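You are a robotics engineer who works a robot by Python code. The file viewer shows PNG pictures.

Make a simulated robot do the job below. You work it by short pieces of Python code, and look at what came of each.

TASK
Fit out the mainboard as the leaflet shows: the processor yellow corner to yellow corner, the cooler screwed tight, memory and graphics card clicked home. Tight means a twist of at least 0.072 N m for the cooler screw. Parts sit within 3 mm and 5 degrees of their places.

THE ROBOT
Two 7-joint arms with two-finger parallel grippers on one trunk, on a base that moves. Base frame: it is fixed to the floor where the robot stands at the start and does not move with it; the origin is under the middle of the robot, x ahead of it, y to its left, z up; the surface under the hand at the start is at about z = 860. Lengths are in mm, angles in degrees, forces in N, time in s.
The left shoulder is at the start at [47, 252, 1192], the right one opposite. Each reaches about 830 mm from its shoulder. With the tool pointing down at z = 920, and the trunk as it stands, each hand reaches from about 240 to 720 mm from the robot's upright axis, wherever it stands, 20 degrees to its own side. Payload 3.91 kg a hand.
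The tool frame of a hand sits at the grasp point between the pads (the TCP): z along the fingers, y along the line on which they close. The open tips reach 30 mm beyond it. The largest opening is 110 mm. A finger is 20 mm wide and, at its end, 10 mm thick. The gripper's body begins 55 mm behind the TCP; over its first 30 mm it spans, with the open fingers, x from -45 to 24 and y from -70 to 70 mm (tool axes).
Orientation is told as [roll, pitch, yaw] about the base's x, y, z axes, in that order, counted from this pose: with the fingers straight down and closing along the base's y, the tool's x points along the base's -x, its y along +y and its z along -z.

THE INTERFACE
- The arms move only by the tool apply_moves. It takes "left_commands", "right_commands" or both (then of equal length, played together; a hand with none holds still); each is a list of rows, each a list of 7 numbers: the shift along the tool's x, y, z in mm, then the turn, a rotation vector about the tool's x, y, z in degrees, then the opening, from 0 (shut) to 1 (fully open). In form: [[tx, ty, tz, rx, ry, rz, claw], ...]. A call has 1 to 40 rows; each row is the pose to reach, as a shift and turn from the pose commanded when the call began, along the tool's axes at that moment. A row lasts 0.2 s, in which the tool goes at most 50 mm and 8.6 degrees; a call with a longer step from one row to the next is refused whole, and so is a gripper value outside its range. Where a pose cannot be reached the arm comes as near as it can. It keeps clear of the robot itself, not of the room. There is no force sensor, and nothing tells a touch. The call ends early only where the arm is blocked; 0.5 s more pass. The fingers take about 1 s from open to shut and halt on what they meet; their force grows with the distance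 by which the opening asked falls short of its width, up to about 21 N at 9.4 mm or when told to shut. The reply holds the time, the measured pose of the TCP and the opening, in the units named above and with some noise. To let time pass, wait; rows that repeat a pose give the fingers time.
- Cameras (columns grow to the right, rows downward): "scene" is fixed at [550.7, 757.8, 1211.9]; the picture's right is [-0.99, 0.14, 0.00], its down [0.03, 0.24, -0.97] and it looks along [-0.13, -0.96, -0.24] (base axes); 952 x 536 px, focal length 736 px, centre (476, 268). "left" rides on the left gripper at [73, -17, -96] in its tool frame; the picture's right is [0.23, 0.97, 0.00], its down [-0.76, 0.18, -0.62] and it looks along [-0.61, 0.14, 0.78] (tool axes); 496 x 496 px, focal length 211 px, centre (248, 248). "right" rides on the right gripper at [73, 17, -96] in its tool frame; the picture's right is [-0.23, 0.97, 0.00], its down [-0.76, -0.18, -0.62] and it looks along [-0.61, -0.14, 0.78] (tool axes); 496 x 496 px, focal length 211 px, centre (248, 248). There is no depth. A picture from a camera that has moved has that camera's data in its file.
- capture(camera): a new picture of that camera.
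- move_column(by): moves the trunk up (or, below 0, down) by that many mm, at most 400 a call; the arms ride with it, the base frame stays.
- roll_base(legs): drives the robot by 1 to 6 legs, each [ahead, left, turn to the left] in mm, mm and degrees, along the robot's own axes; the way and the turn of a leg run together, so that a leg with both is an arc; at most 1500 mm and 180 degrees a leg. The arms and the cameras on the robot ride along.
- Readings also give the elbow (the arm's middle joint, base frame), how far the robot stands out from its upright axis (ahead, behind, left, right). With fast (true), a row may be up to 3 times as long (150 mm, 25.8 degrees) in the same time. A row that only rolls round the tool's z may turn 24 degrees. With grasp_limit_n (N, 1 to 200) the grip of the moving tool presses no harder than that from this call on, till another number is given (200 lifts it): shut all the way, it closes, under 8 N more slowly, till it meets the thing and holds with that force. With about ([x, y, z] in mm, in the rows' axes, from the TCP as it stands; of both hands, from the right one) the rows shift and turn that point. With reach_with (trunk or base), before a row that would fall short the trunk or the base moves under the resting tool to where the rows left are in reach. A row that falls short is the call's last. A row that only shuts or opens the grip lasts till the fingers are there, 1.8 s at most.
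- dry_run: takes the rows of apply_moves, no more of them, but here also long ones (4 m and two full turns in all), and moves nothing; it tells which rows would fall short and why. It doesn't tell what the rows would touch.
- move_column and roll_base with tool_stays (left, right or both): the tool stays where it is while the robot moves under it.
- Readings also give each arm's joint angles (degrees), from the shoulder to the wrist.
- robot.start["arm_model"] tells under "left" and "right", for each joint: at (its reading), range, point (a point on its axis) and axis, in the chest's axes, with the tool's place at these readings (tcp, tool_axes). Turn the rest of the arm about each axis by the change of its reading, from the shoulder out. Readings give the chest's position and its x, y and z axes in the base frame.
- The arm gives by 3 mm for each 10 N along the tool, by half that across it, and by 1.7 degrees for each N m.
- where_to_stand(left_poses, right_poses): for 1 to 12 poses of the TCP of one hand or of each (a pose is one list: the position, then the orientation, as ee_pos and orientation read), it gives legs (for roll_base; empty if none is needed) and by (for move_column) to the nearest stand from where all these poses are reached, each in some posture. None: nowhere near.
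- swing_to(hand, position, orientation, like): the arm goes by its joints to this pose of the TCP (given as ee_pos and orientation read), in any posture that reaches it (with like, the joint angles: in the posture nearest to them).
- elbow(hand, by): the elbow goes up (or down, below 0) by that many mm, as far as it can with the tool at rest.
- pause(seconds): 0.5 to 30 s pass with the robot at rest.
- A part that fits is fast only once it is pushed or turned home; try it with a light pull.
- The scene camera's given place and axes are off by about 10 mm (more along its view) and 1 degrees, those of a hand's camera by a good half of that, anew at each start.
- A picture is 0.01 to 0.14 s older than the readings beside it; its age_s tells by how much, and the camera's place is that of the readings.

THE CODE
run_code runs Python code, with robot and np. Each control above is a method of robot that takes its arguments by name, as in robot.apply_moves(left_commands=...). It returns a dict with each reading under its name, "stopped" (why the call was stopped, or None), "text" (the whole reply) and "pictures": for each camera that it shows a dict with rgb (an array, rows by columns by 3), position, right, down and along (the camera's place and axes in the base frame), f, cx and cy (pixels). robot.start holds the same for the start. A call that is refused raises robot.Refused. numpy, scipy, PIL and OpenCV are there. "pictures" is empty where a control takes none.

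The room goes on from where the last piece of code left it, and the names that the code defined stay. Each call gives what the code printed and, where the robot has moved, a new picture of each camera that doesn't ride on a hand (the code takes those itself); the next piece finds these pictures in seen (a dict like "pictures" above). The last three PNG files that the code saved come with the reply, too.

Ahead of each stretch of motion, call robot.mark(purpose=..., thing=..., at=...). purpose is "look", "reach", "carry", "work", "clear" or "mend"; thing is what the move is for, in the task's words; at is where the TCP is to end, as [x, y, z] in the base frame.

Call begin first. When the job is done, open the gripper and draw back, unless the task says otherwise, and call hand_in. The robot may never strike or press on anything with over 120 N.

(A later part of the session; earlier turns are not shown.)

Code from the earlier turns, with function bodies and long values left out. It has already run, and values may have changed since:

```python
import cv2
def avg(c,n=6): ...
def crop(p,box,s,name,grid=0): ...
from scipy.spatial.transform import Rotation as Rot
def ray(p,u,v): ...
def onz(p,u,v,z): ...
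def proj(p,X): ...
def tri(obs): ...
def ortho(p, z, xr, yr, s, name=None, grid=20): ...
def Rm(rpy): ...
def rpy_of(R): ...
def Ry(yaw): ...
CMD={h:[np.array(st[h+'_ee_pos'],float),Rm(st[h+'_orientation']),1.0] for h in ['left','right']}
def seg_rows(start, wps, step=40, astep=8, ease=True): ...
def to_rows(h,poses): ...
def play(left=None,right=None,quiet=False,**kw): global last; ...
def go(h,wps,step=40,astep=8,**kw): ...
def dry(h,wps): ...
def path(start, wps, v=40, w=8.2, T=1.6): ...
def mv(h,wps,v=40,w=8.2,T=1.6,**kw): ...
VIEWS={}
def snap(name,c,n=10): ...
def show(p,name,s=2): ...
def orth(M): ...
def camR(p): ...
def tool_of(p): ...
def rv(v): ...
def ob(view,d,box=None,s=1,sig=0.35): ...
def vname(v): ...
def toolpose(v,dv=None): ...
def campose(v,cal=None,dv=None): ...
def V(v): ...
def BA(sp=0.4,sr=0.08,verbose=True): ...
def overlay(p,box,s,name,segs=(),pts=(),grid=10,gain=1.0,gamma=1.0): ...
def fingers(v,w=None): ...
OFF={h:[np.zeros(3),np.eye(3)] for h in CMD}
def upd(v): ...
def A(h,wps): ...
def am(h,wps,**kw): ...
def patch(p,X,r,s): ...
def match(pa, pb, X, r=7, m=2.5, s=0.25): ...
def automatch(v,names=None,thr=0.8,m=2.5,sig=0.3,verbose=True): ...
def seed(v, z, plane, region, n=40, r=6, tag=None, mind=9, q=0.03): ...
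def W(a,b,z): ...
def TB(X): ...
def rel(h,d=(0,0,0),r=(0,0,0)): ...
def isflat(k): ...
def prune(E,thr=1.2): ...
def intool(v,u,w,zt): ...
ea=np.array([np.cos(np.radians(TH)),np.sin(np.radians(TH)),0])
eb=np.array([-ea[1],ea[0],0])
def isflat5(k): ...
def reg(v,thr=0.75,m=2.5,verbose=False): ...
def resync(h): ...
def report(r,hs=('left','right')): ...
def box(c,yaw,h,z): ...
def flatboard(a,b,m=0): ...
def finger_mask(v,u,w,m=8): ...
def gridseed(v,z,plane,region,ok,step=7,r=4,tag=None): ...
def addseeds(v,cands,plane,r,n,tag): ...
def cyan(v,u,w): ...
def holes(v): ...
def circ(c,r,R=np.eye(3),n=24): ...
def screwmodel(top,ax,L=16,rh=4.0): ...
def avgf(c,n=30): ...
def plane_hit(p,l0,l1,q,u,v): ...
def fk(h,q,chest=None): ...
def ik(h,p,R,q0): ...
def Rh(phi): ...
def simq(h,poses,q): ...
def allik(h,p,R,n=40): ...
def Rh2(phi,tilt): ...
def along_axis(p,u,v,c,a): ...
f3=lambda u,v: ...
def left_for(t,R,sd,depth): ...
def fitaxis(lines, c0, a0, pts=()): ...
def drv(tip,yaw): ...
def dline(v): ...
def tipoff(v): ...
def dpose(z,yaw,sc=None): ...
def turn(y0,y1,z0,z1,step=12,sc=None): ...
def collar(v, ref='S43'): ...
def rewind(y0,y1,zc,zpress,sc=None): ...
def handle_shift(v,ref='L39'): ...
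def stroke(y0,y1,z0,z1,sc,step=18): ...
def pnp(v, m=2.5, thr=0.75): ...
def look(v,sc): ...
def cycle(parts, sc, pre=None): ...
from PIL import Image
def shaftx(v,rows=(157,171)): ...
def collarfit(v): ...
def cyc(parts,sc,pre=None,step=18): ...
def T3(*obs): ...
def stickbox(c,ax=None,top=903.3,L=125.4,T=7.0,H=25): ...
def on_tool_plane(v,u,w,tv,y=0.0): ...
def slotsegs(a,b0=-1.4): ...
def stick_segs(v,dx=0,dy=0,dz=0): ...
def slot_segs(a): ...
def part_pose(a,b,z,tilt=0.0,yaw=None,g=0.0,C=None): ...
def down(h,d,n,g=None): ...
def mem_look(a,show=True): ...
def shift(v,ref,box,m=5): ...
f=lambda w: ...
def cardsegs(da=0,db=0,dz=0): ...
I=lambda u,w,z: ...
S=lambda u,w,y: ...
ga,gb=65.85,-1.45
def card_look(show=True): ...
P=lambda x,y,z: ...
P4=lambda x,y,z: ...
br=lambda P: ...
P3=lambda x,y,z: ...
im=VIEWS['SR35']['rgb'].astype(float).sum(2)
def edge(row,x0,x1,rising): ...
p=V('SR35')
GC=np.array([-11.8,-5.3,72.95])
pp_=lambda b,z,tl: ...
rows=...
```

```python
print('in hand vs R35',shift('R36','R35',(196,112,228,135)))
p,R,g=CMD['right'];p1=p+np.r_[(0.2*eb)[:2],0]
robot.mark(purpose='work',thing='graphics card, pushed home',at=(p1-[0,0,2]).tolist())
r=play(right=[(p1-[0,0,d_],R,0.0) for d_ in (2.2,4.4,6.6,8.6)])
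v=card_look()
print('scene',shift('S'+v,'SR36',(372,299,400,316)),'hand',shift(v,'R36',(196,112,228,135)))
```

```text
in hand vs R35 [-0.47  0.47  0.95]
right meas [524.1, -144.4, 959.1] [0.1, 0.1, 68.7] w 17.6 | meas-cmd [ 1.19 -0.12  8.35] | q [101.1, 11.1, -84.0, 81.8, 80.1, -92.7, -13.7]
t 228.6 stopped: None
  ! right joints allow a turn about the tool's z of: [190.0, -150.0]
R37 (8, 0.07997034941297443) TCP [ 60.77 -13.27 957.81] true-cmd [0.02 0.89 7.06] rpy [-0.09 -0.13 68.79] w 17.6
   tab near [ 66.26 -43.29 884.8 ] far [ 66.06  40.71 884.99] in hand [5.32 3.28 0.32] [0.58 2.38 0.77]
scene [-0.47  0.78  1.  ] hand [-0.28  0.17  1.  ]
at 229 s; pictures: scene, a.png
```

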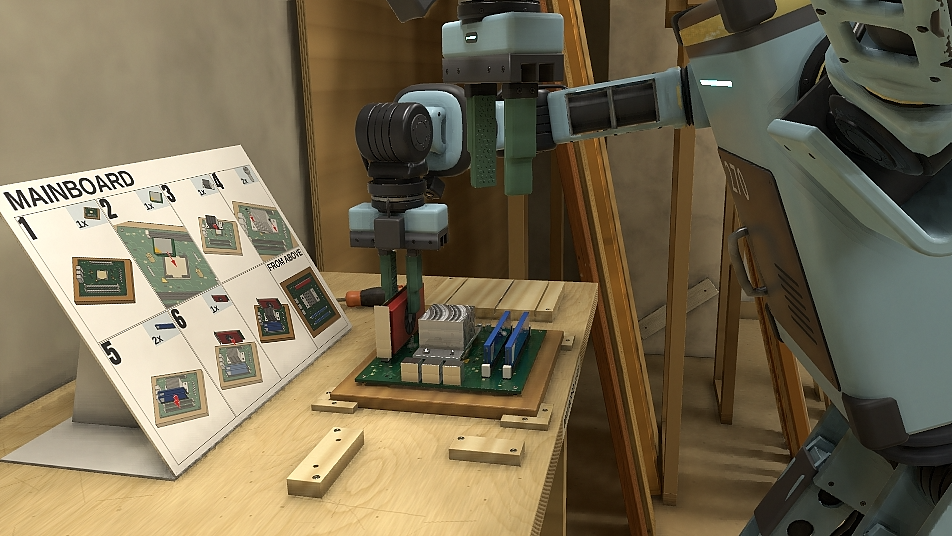

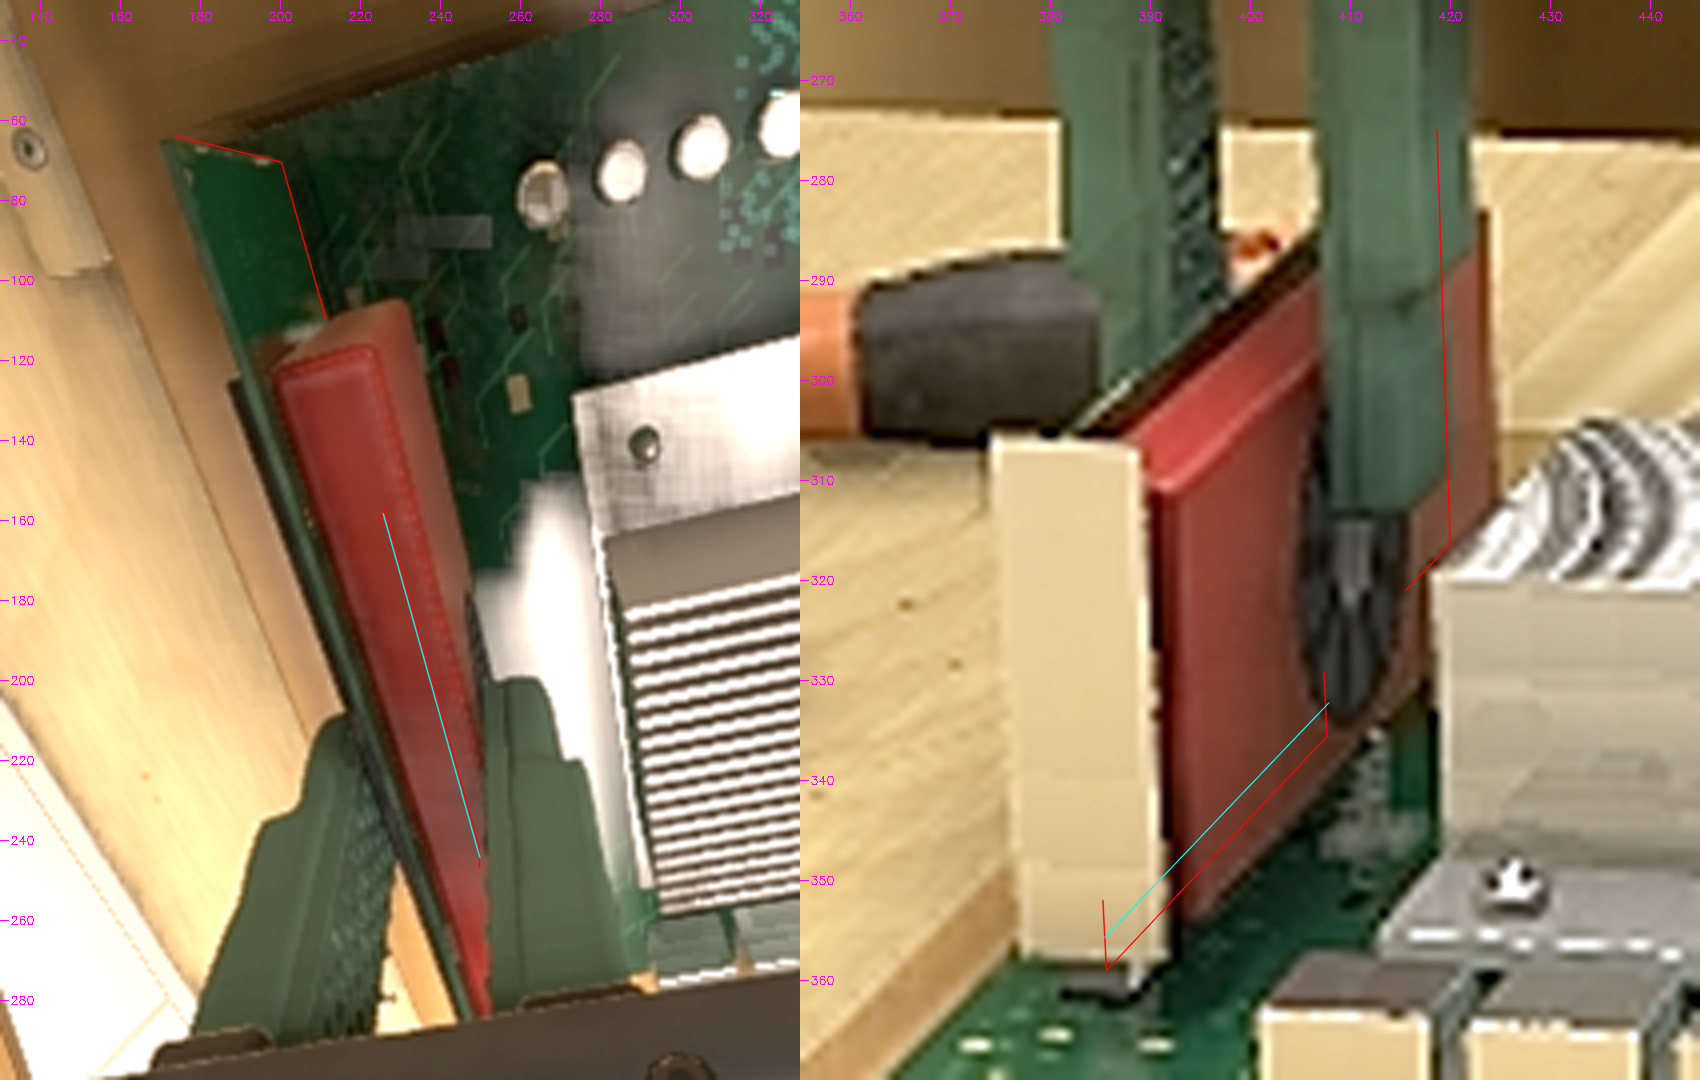

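```python
robot.mark(purpose='work',thing='graphics card, light pull to try it',at=W(60.7,-13.3,958).tolist())
r=play(right=down('right',-10.9,4))
v=card_look(False)
print('scene',shift('S'+v,'SR37',(372,299,400,316)),'hand',shift(v,'R37',(196,112,228,135)))
```

```text
right meas [524.2, -144.4, 959.1] [0.1, 0.1, 68.7] w 17.6 | meas-cmd [ 1.29 -0.12 -2.55] | q [101.2, 11.3, -83.8, 82.1, 80.1, -92.8, -13.5]
t 229.6 stopped: None
  ! right joints allow a turn about the tool's z of: [190.0, -150.0]
R38 (10, 0.09789487182077039) TCP [ 60.81 -13.25 958.26] true-cmd [ 0.06  0.89 -3.39] rpy [-0.04 -0.11 68.81] w 17.6
   tab near [ 66.23 -43.3  885.26] far [ 66.    40.7  885.42] in hand [ 3.53 -5.32  0.29] [0.42 1.78 0.76]
scene [-0.03  0.08  1.  ] hand [ 0.33 -0.12  0.98]
at 230 s; pictures: scene
```

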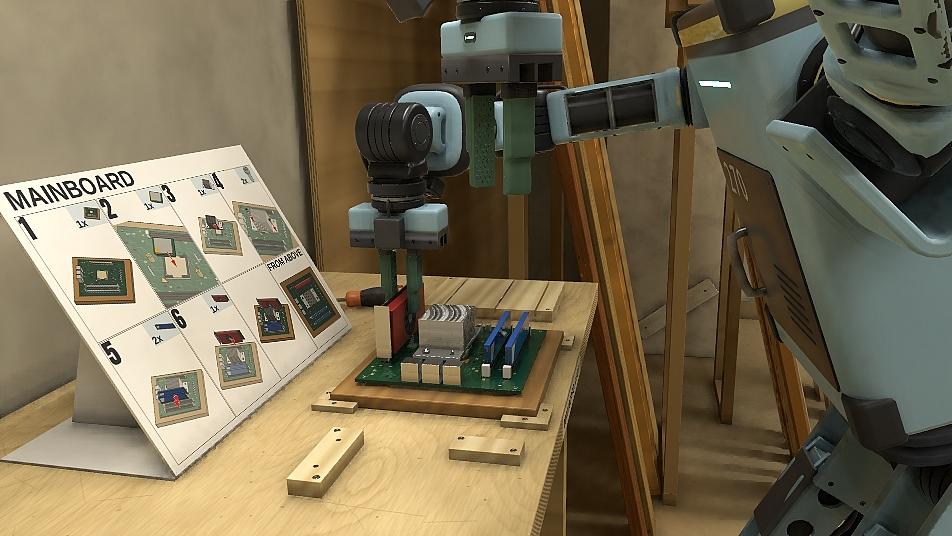

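```python
p,R,g=CMD['right'];p=p-[0,0,2.8]
end=W(30,-120,1090)
robot.mark(purpose='clear',thing='graphics card',at=end.tolist())
rows=[(p,R,0.27)]+path([p,R,0.27],[(p+[0,0,50],R,0.27,22),(end,R,1.0,32)],T=1.8)
r=play(right=rows)
snap('R39','right',14);snap('SR39','scene',20);snap('L66','left',10);print(pnp('R39'))
overlay(V('R39'),(130,130,400,300),7,'a.png',grid=0,gain=1.1)
overlay(V('SR39'),(330,265,580,420),7,'b.png',grid=0,gain=1.2)
overlay(V('L66'),(0,0,496,330),3,'c.png',grid=0)
print('card after release',shift('SR39','SR38',(372,306,400,322)))
```

```text
right meas [454.5, -232.1, 1090.2] [0.3, -0.1, 68.5] w 110.0 | meas-cmd [-0.92 -0.51  0.2 ] | q [113.4, 29.3, -77.9, 101.8, 95.4, -102.5, -10.2]
t 232.1 stopped: None
  ! right joints allow a turn about the tool's z of: [180.0, -160.0]
(22, 0.10170566375239787)
card after release [0.03 0.22 1.  ]
at 232 s; pictures: scene, a.png, b.png, c.png
```

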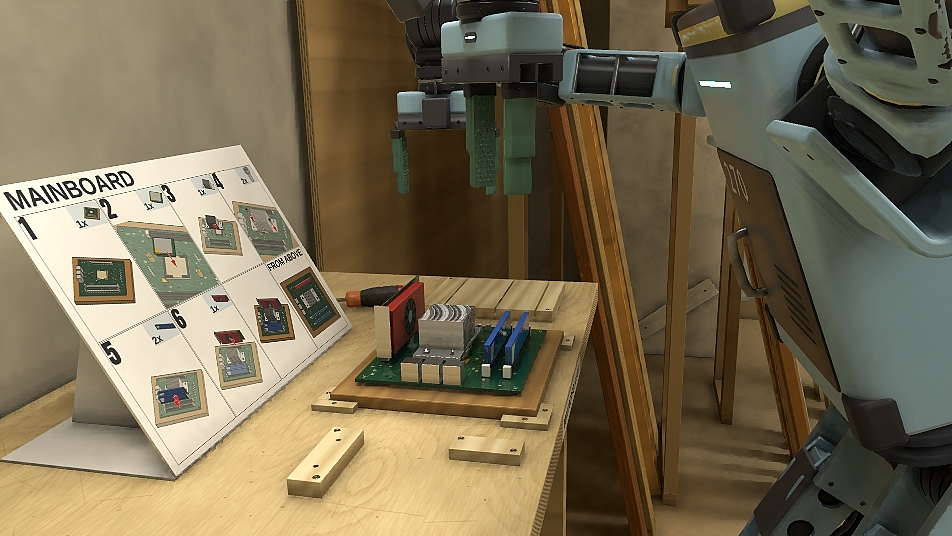

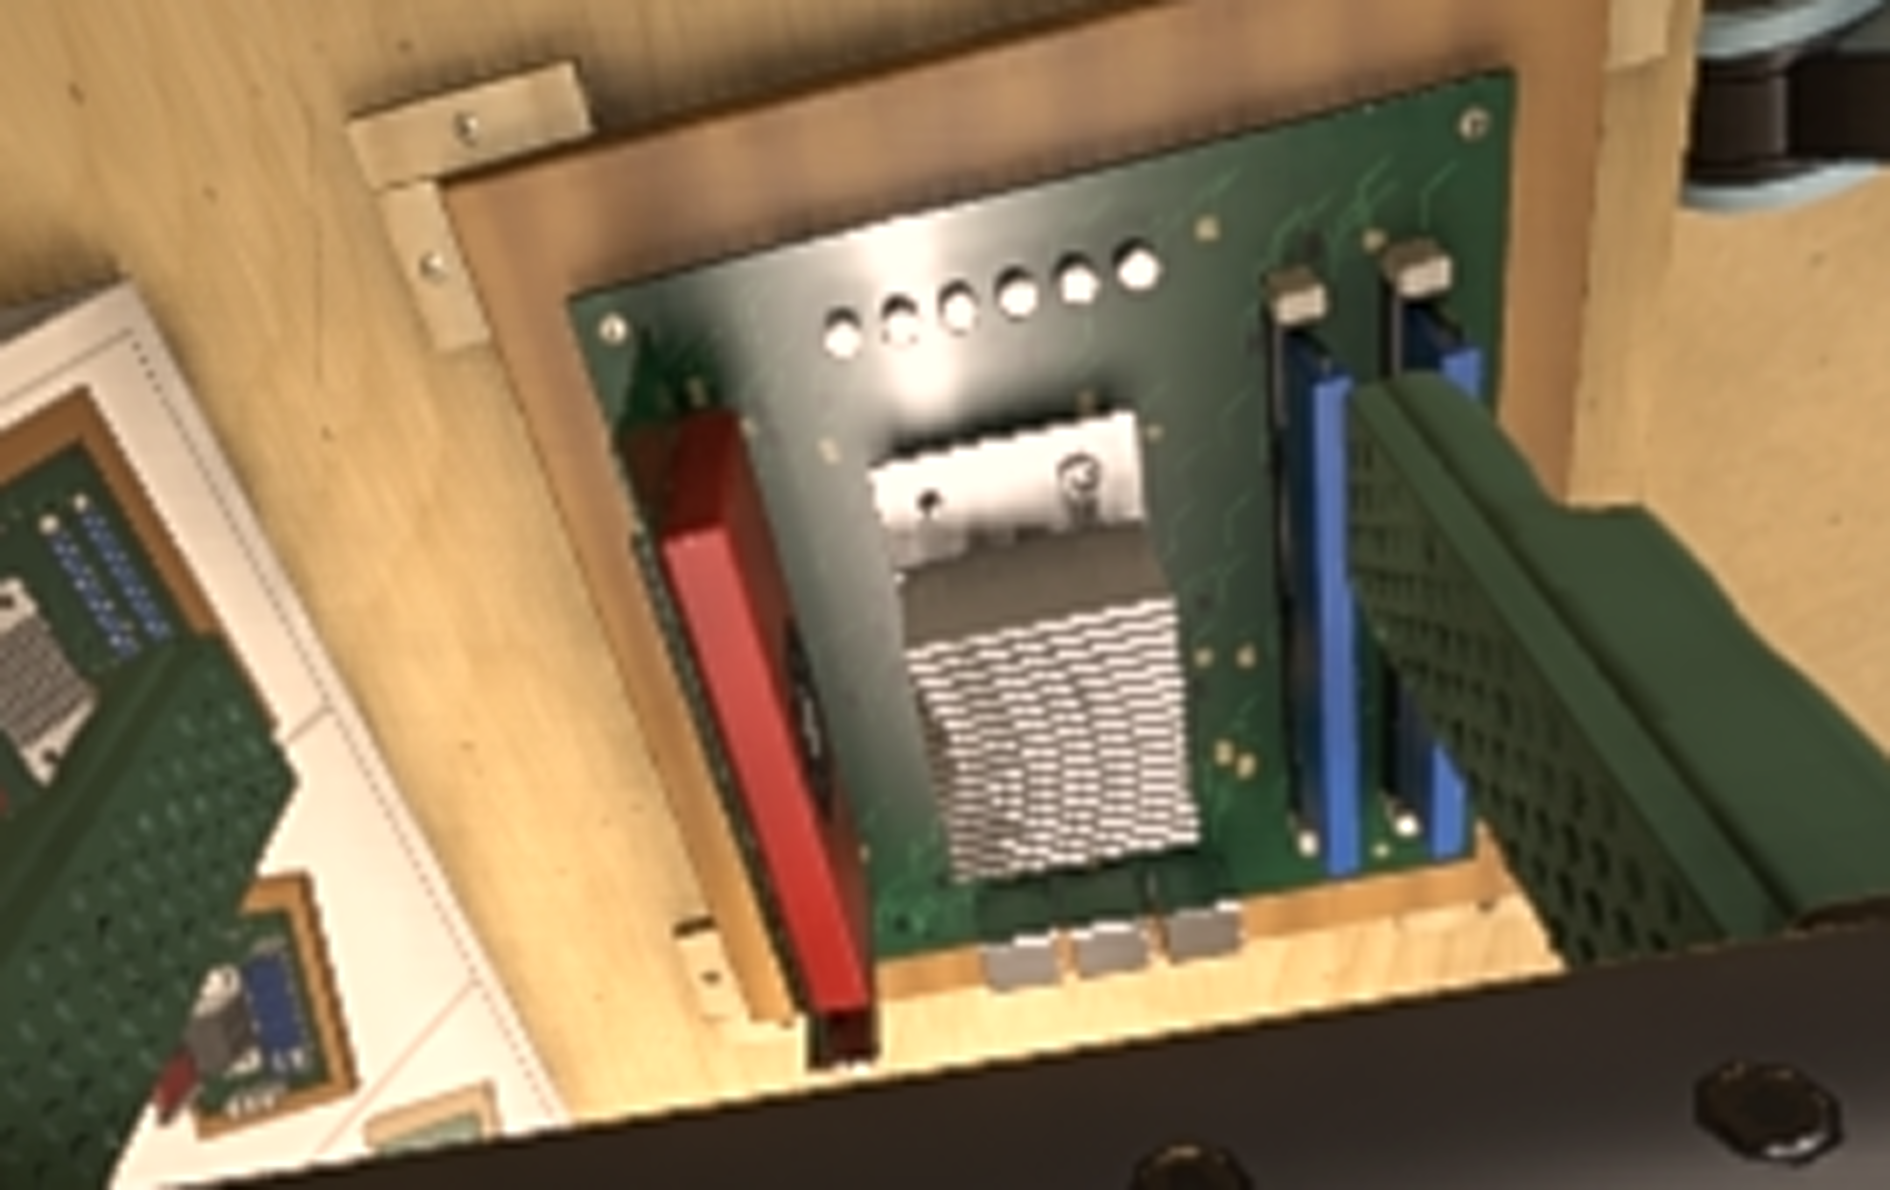

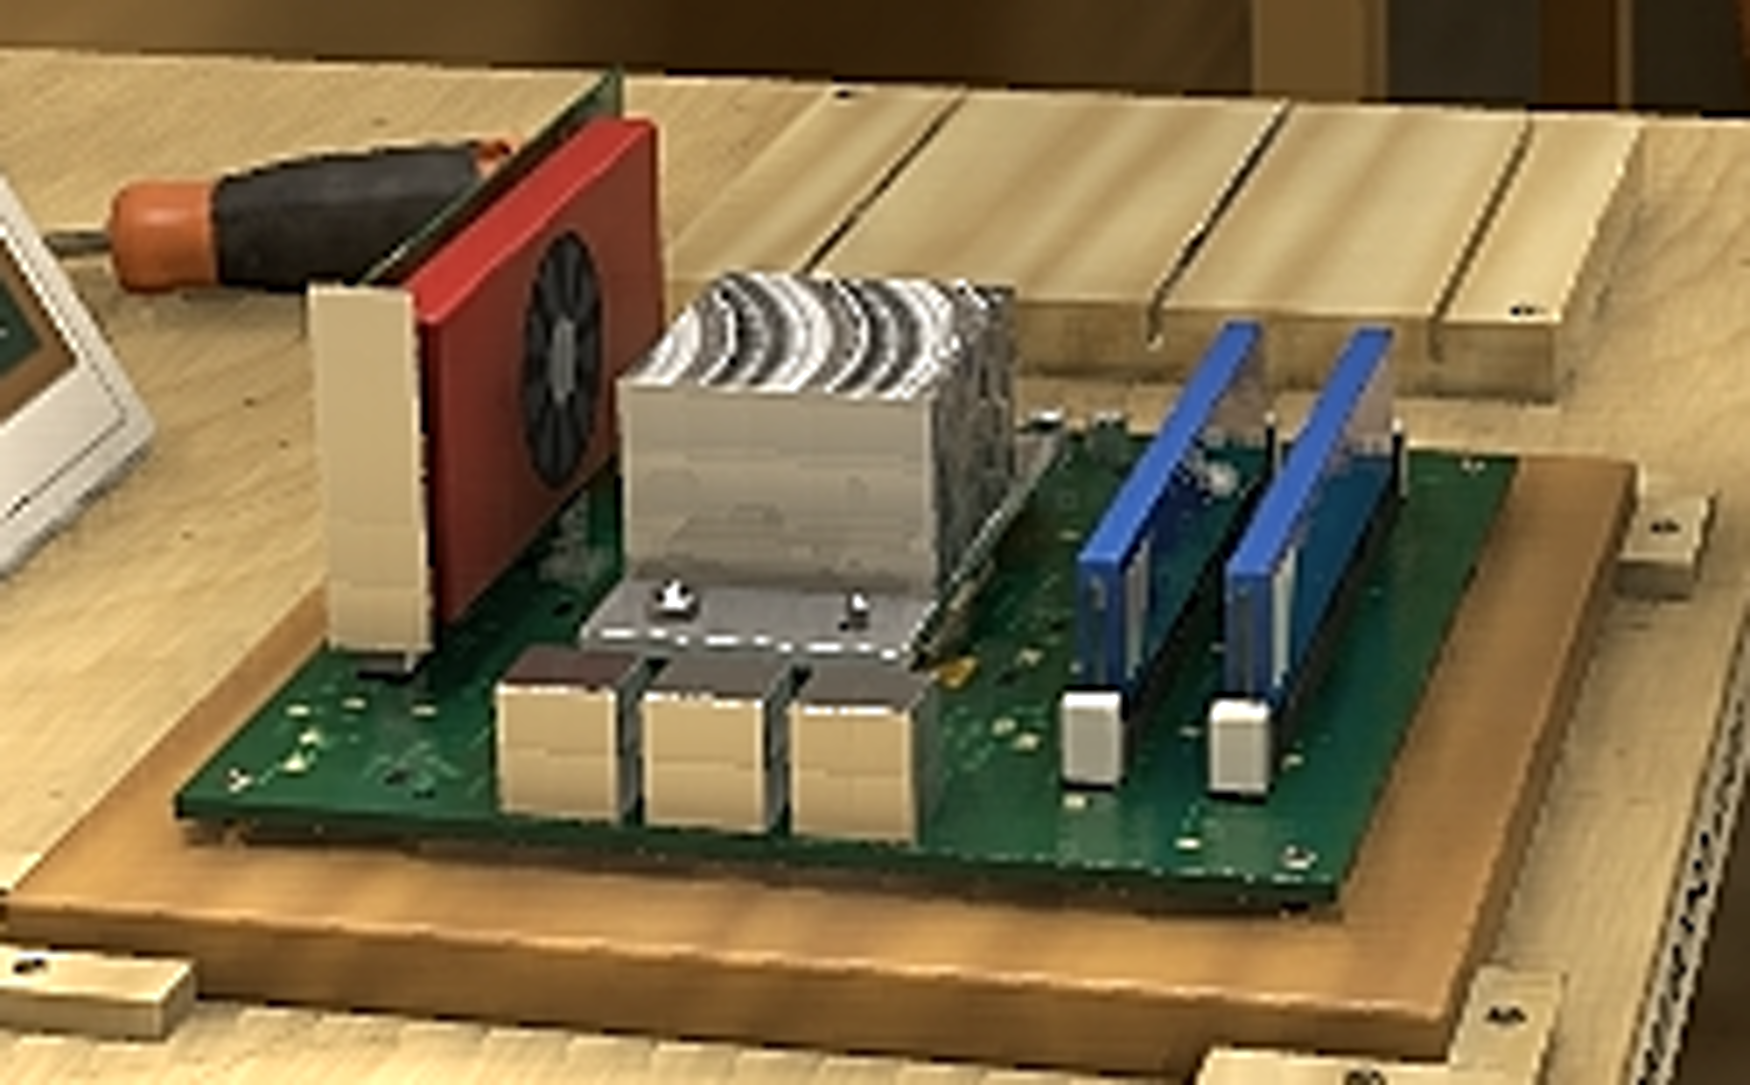

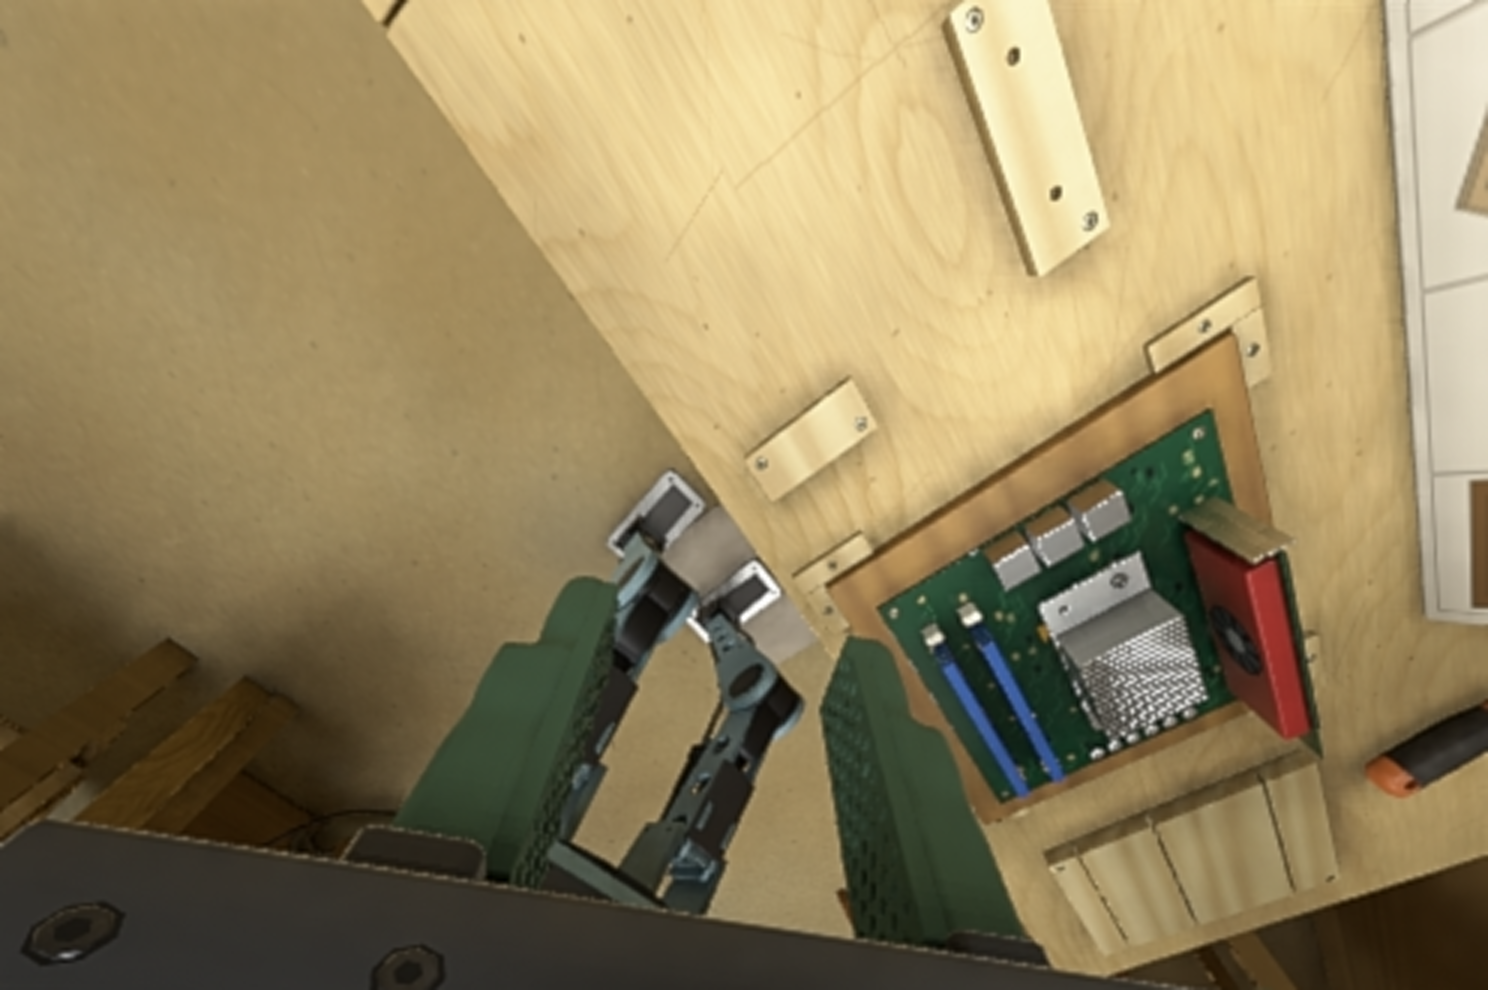

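```python
def rect(v,c,z,half=9,s=16):
    g=np.arange(-half*s,half*s)/s
    A_,B_=np.meshgrid(c[0]+g,c[1]-g);X=np.array([W(0,0,z)])+A_.reshape(-1,1)*np.r_[ea[:2],0]+B_.reshape(-1,1)*np.r_[eb[:2],0]
    p=V(v);q=(X-p['position'])@np.array([p['right'],p['down'],p['along']]).T;uv=(q[:,:2]/q[:,2:]*p['f']+[p['cx'],p['cy']]-0.5).reshape(len(g),len(g),2).astype(np.float32)
    im=np.ascontiguousarray(cv2.remap(p['rgb'],uv[...,0],uv[...,1],cv2.INTER_CUBIC));cv2.drawMarker(im,(half*s,half*s),(255,0,255),cv2.MARKER_CROSS,12,1);cv2.putText(im,v,(4,16),0,0.5,(255,0,0),1);return im
Image.fromarray(np.hstack([rect(v,(-15.2,-46.3),900.4) for v in ['L58','R19','R20','R34','R35','R38']])).save('a.png')
sg=stickbox((-62.4,-1.6),top=917.5,T=6.6)+stickbox((-86.4,-1.6),top=917.5,T=6.6)
sg+=[[W(ga+da,gb+61.0,z) for da,z in [(4,956.7),(-14,956.7),(-14,893.4),(4,893.4),(4,956.7)]]]
overlay(V('SR39'),(360,270,545,385),10,'b.png',segs=sg,grid=0)
print('stick 1 since its pull test',shift('SR39','SR25',(483,338,495,358)),'stick 2',shift('SR39','SR31',(504,339,516,360)))
```

```text
stick 1 since its pull test [ 0.08 -0.22  0.86] stick 2 [ 0.17 -0.33  0.97]
at 232 s; pictures: a.png, b.png
```

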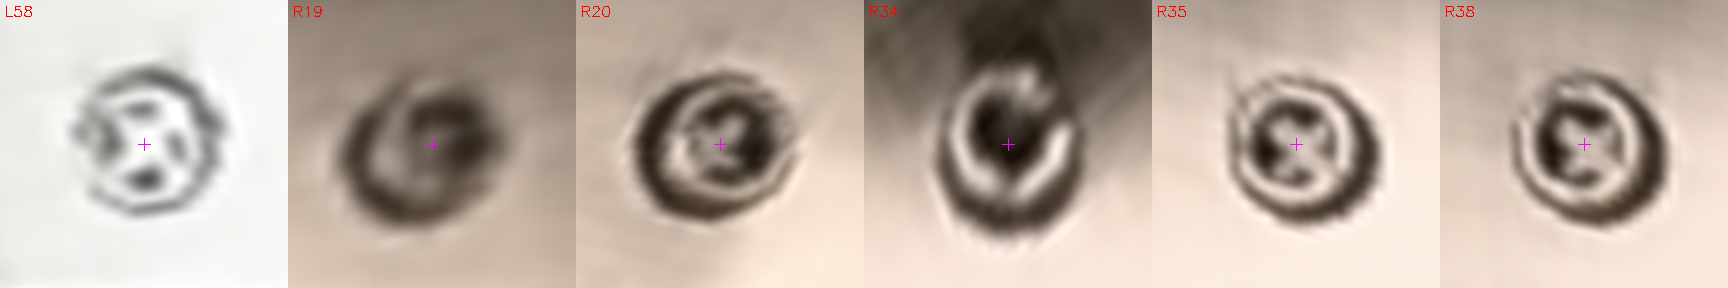

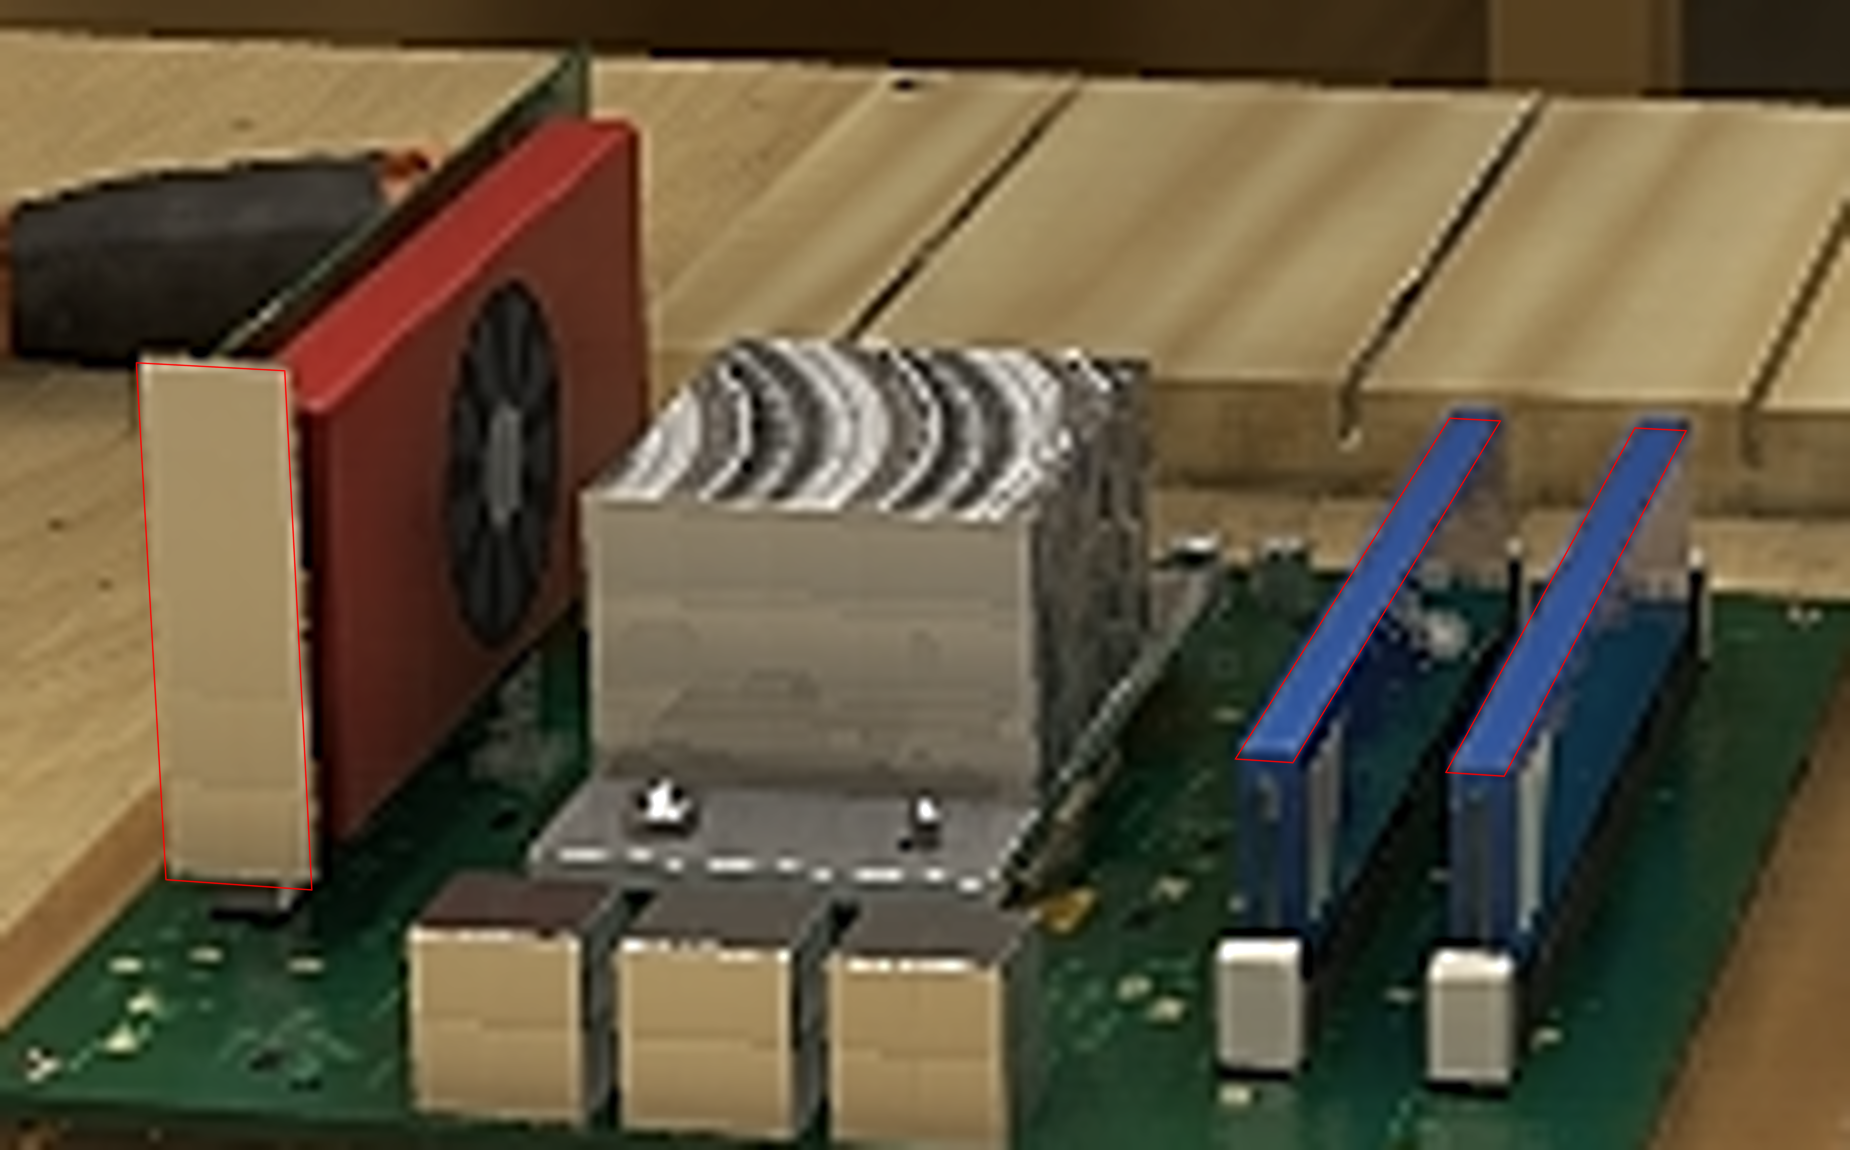

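Request:
hand_in()

```text
Handed in.
```

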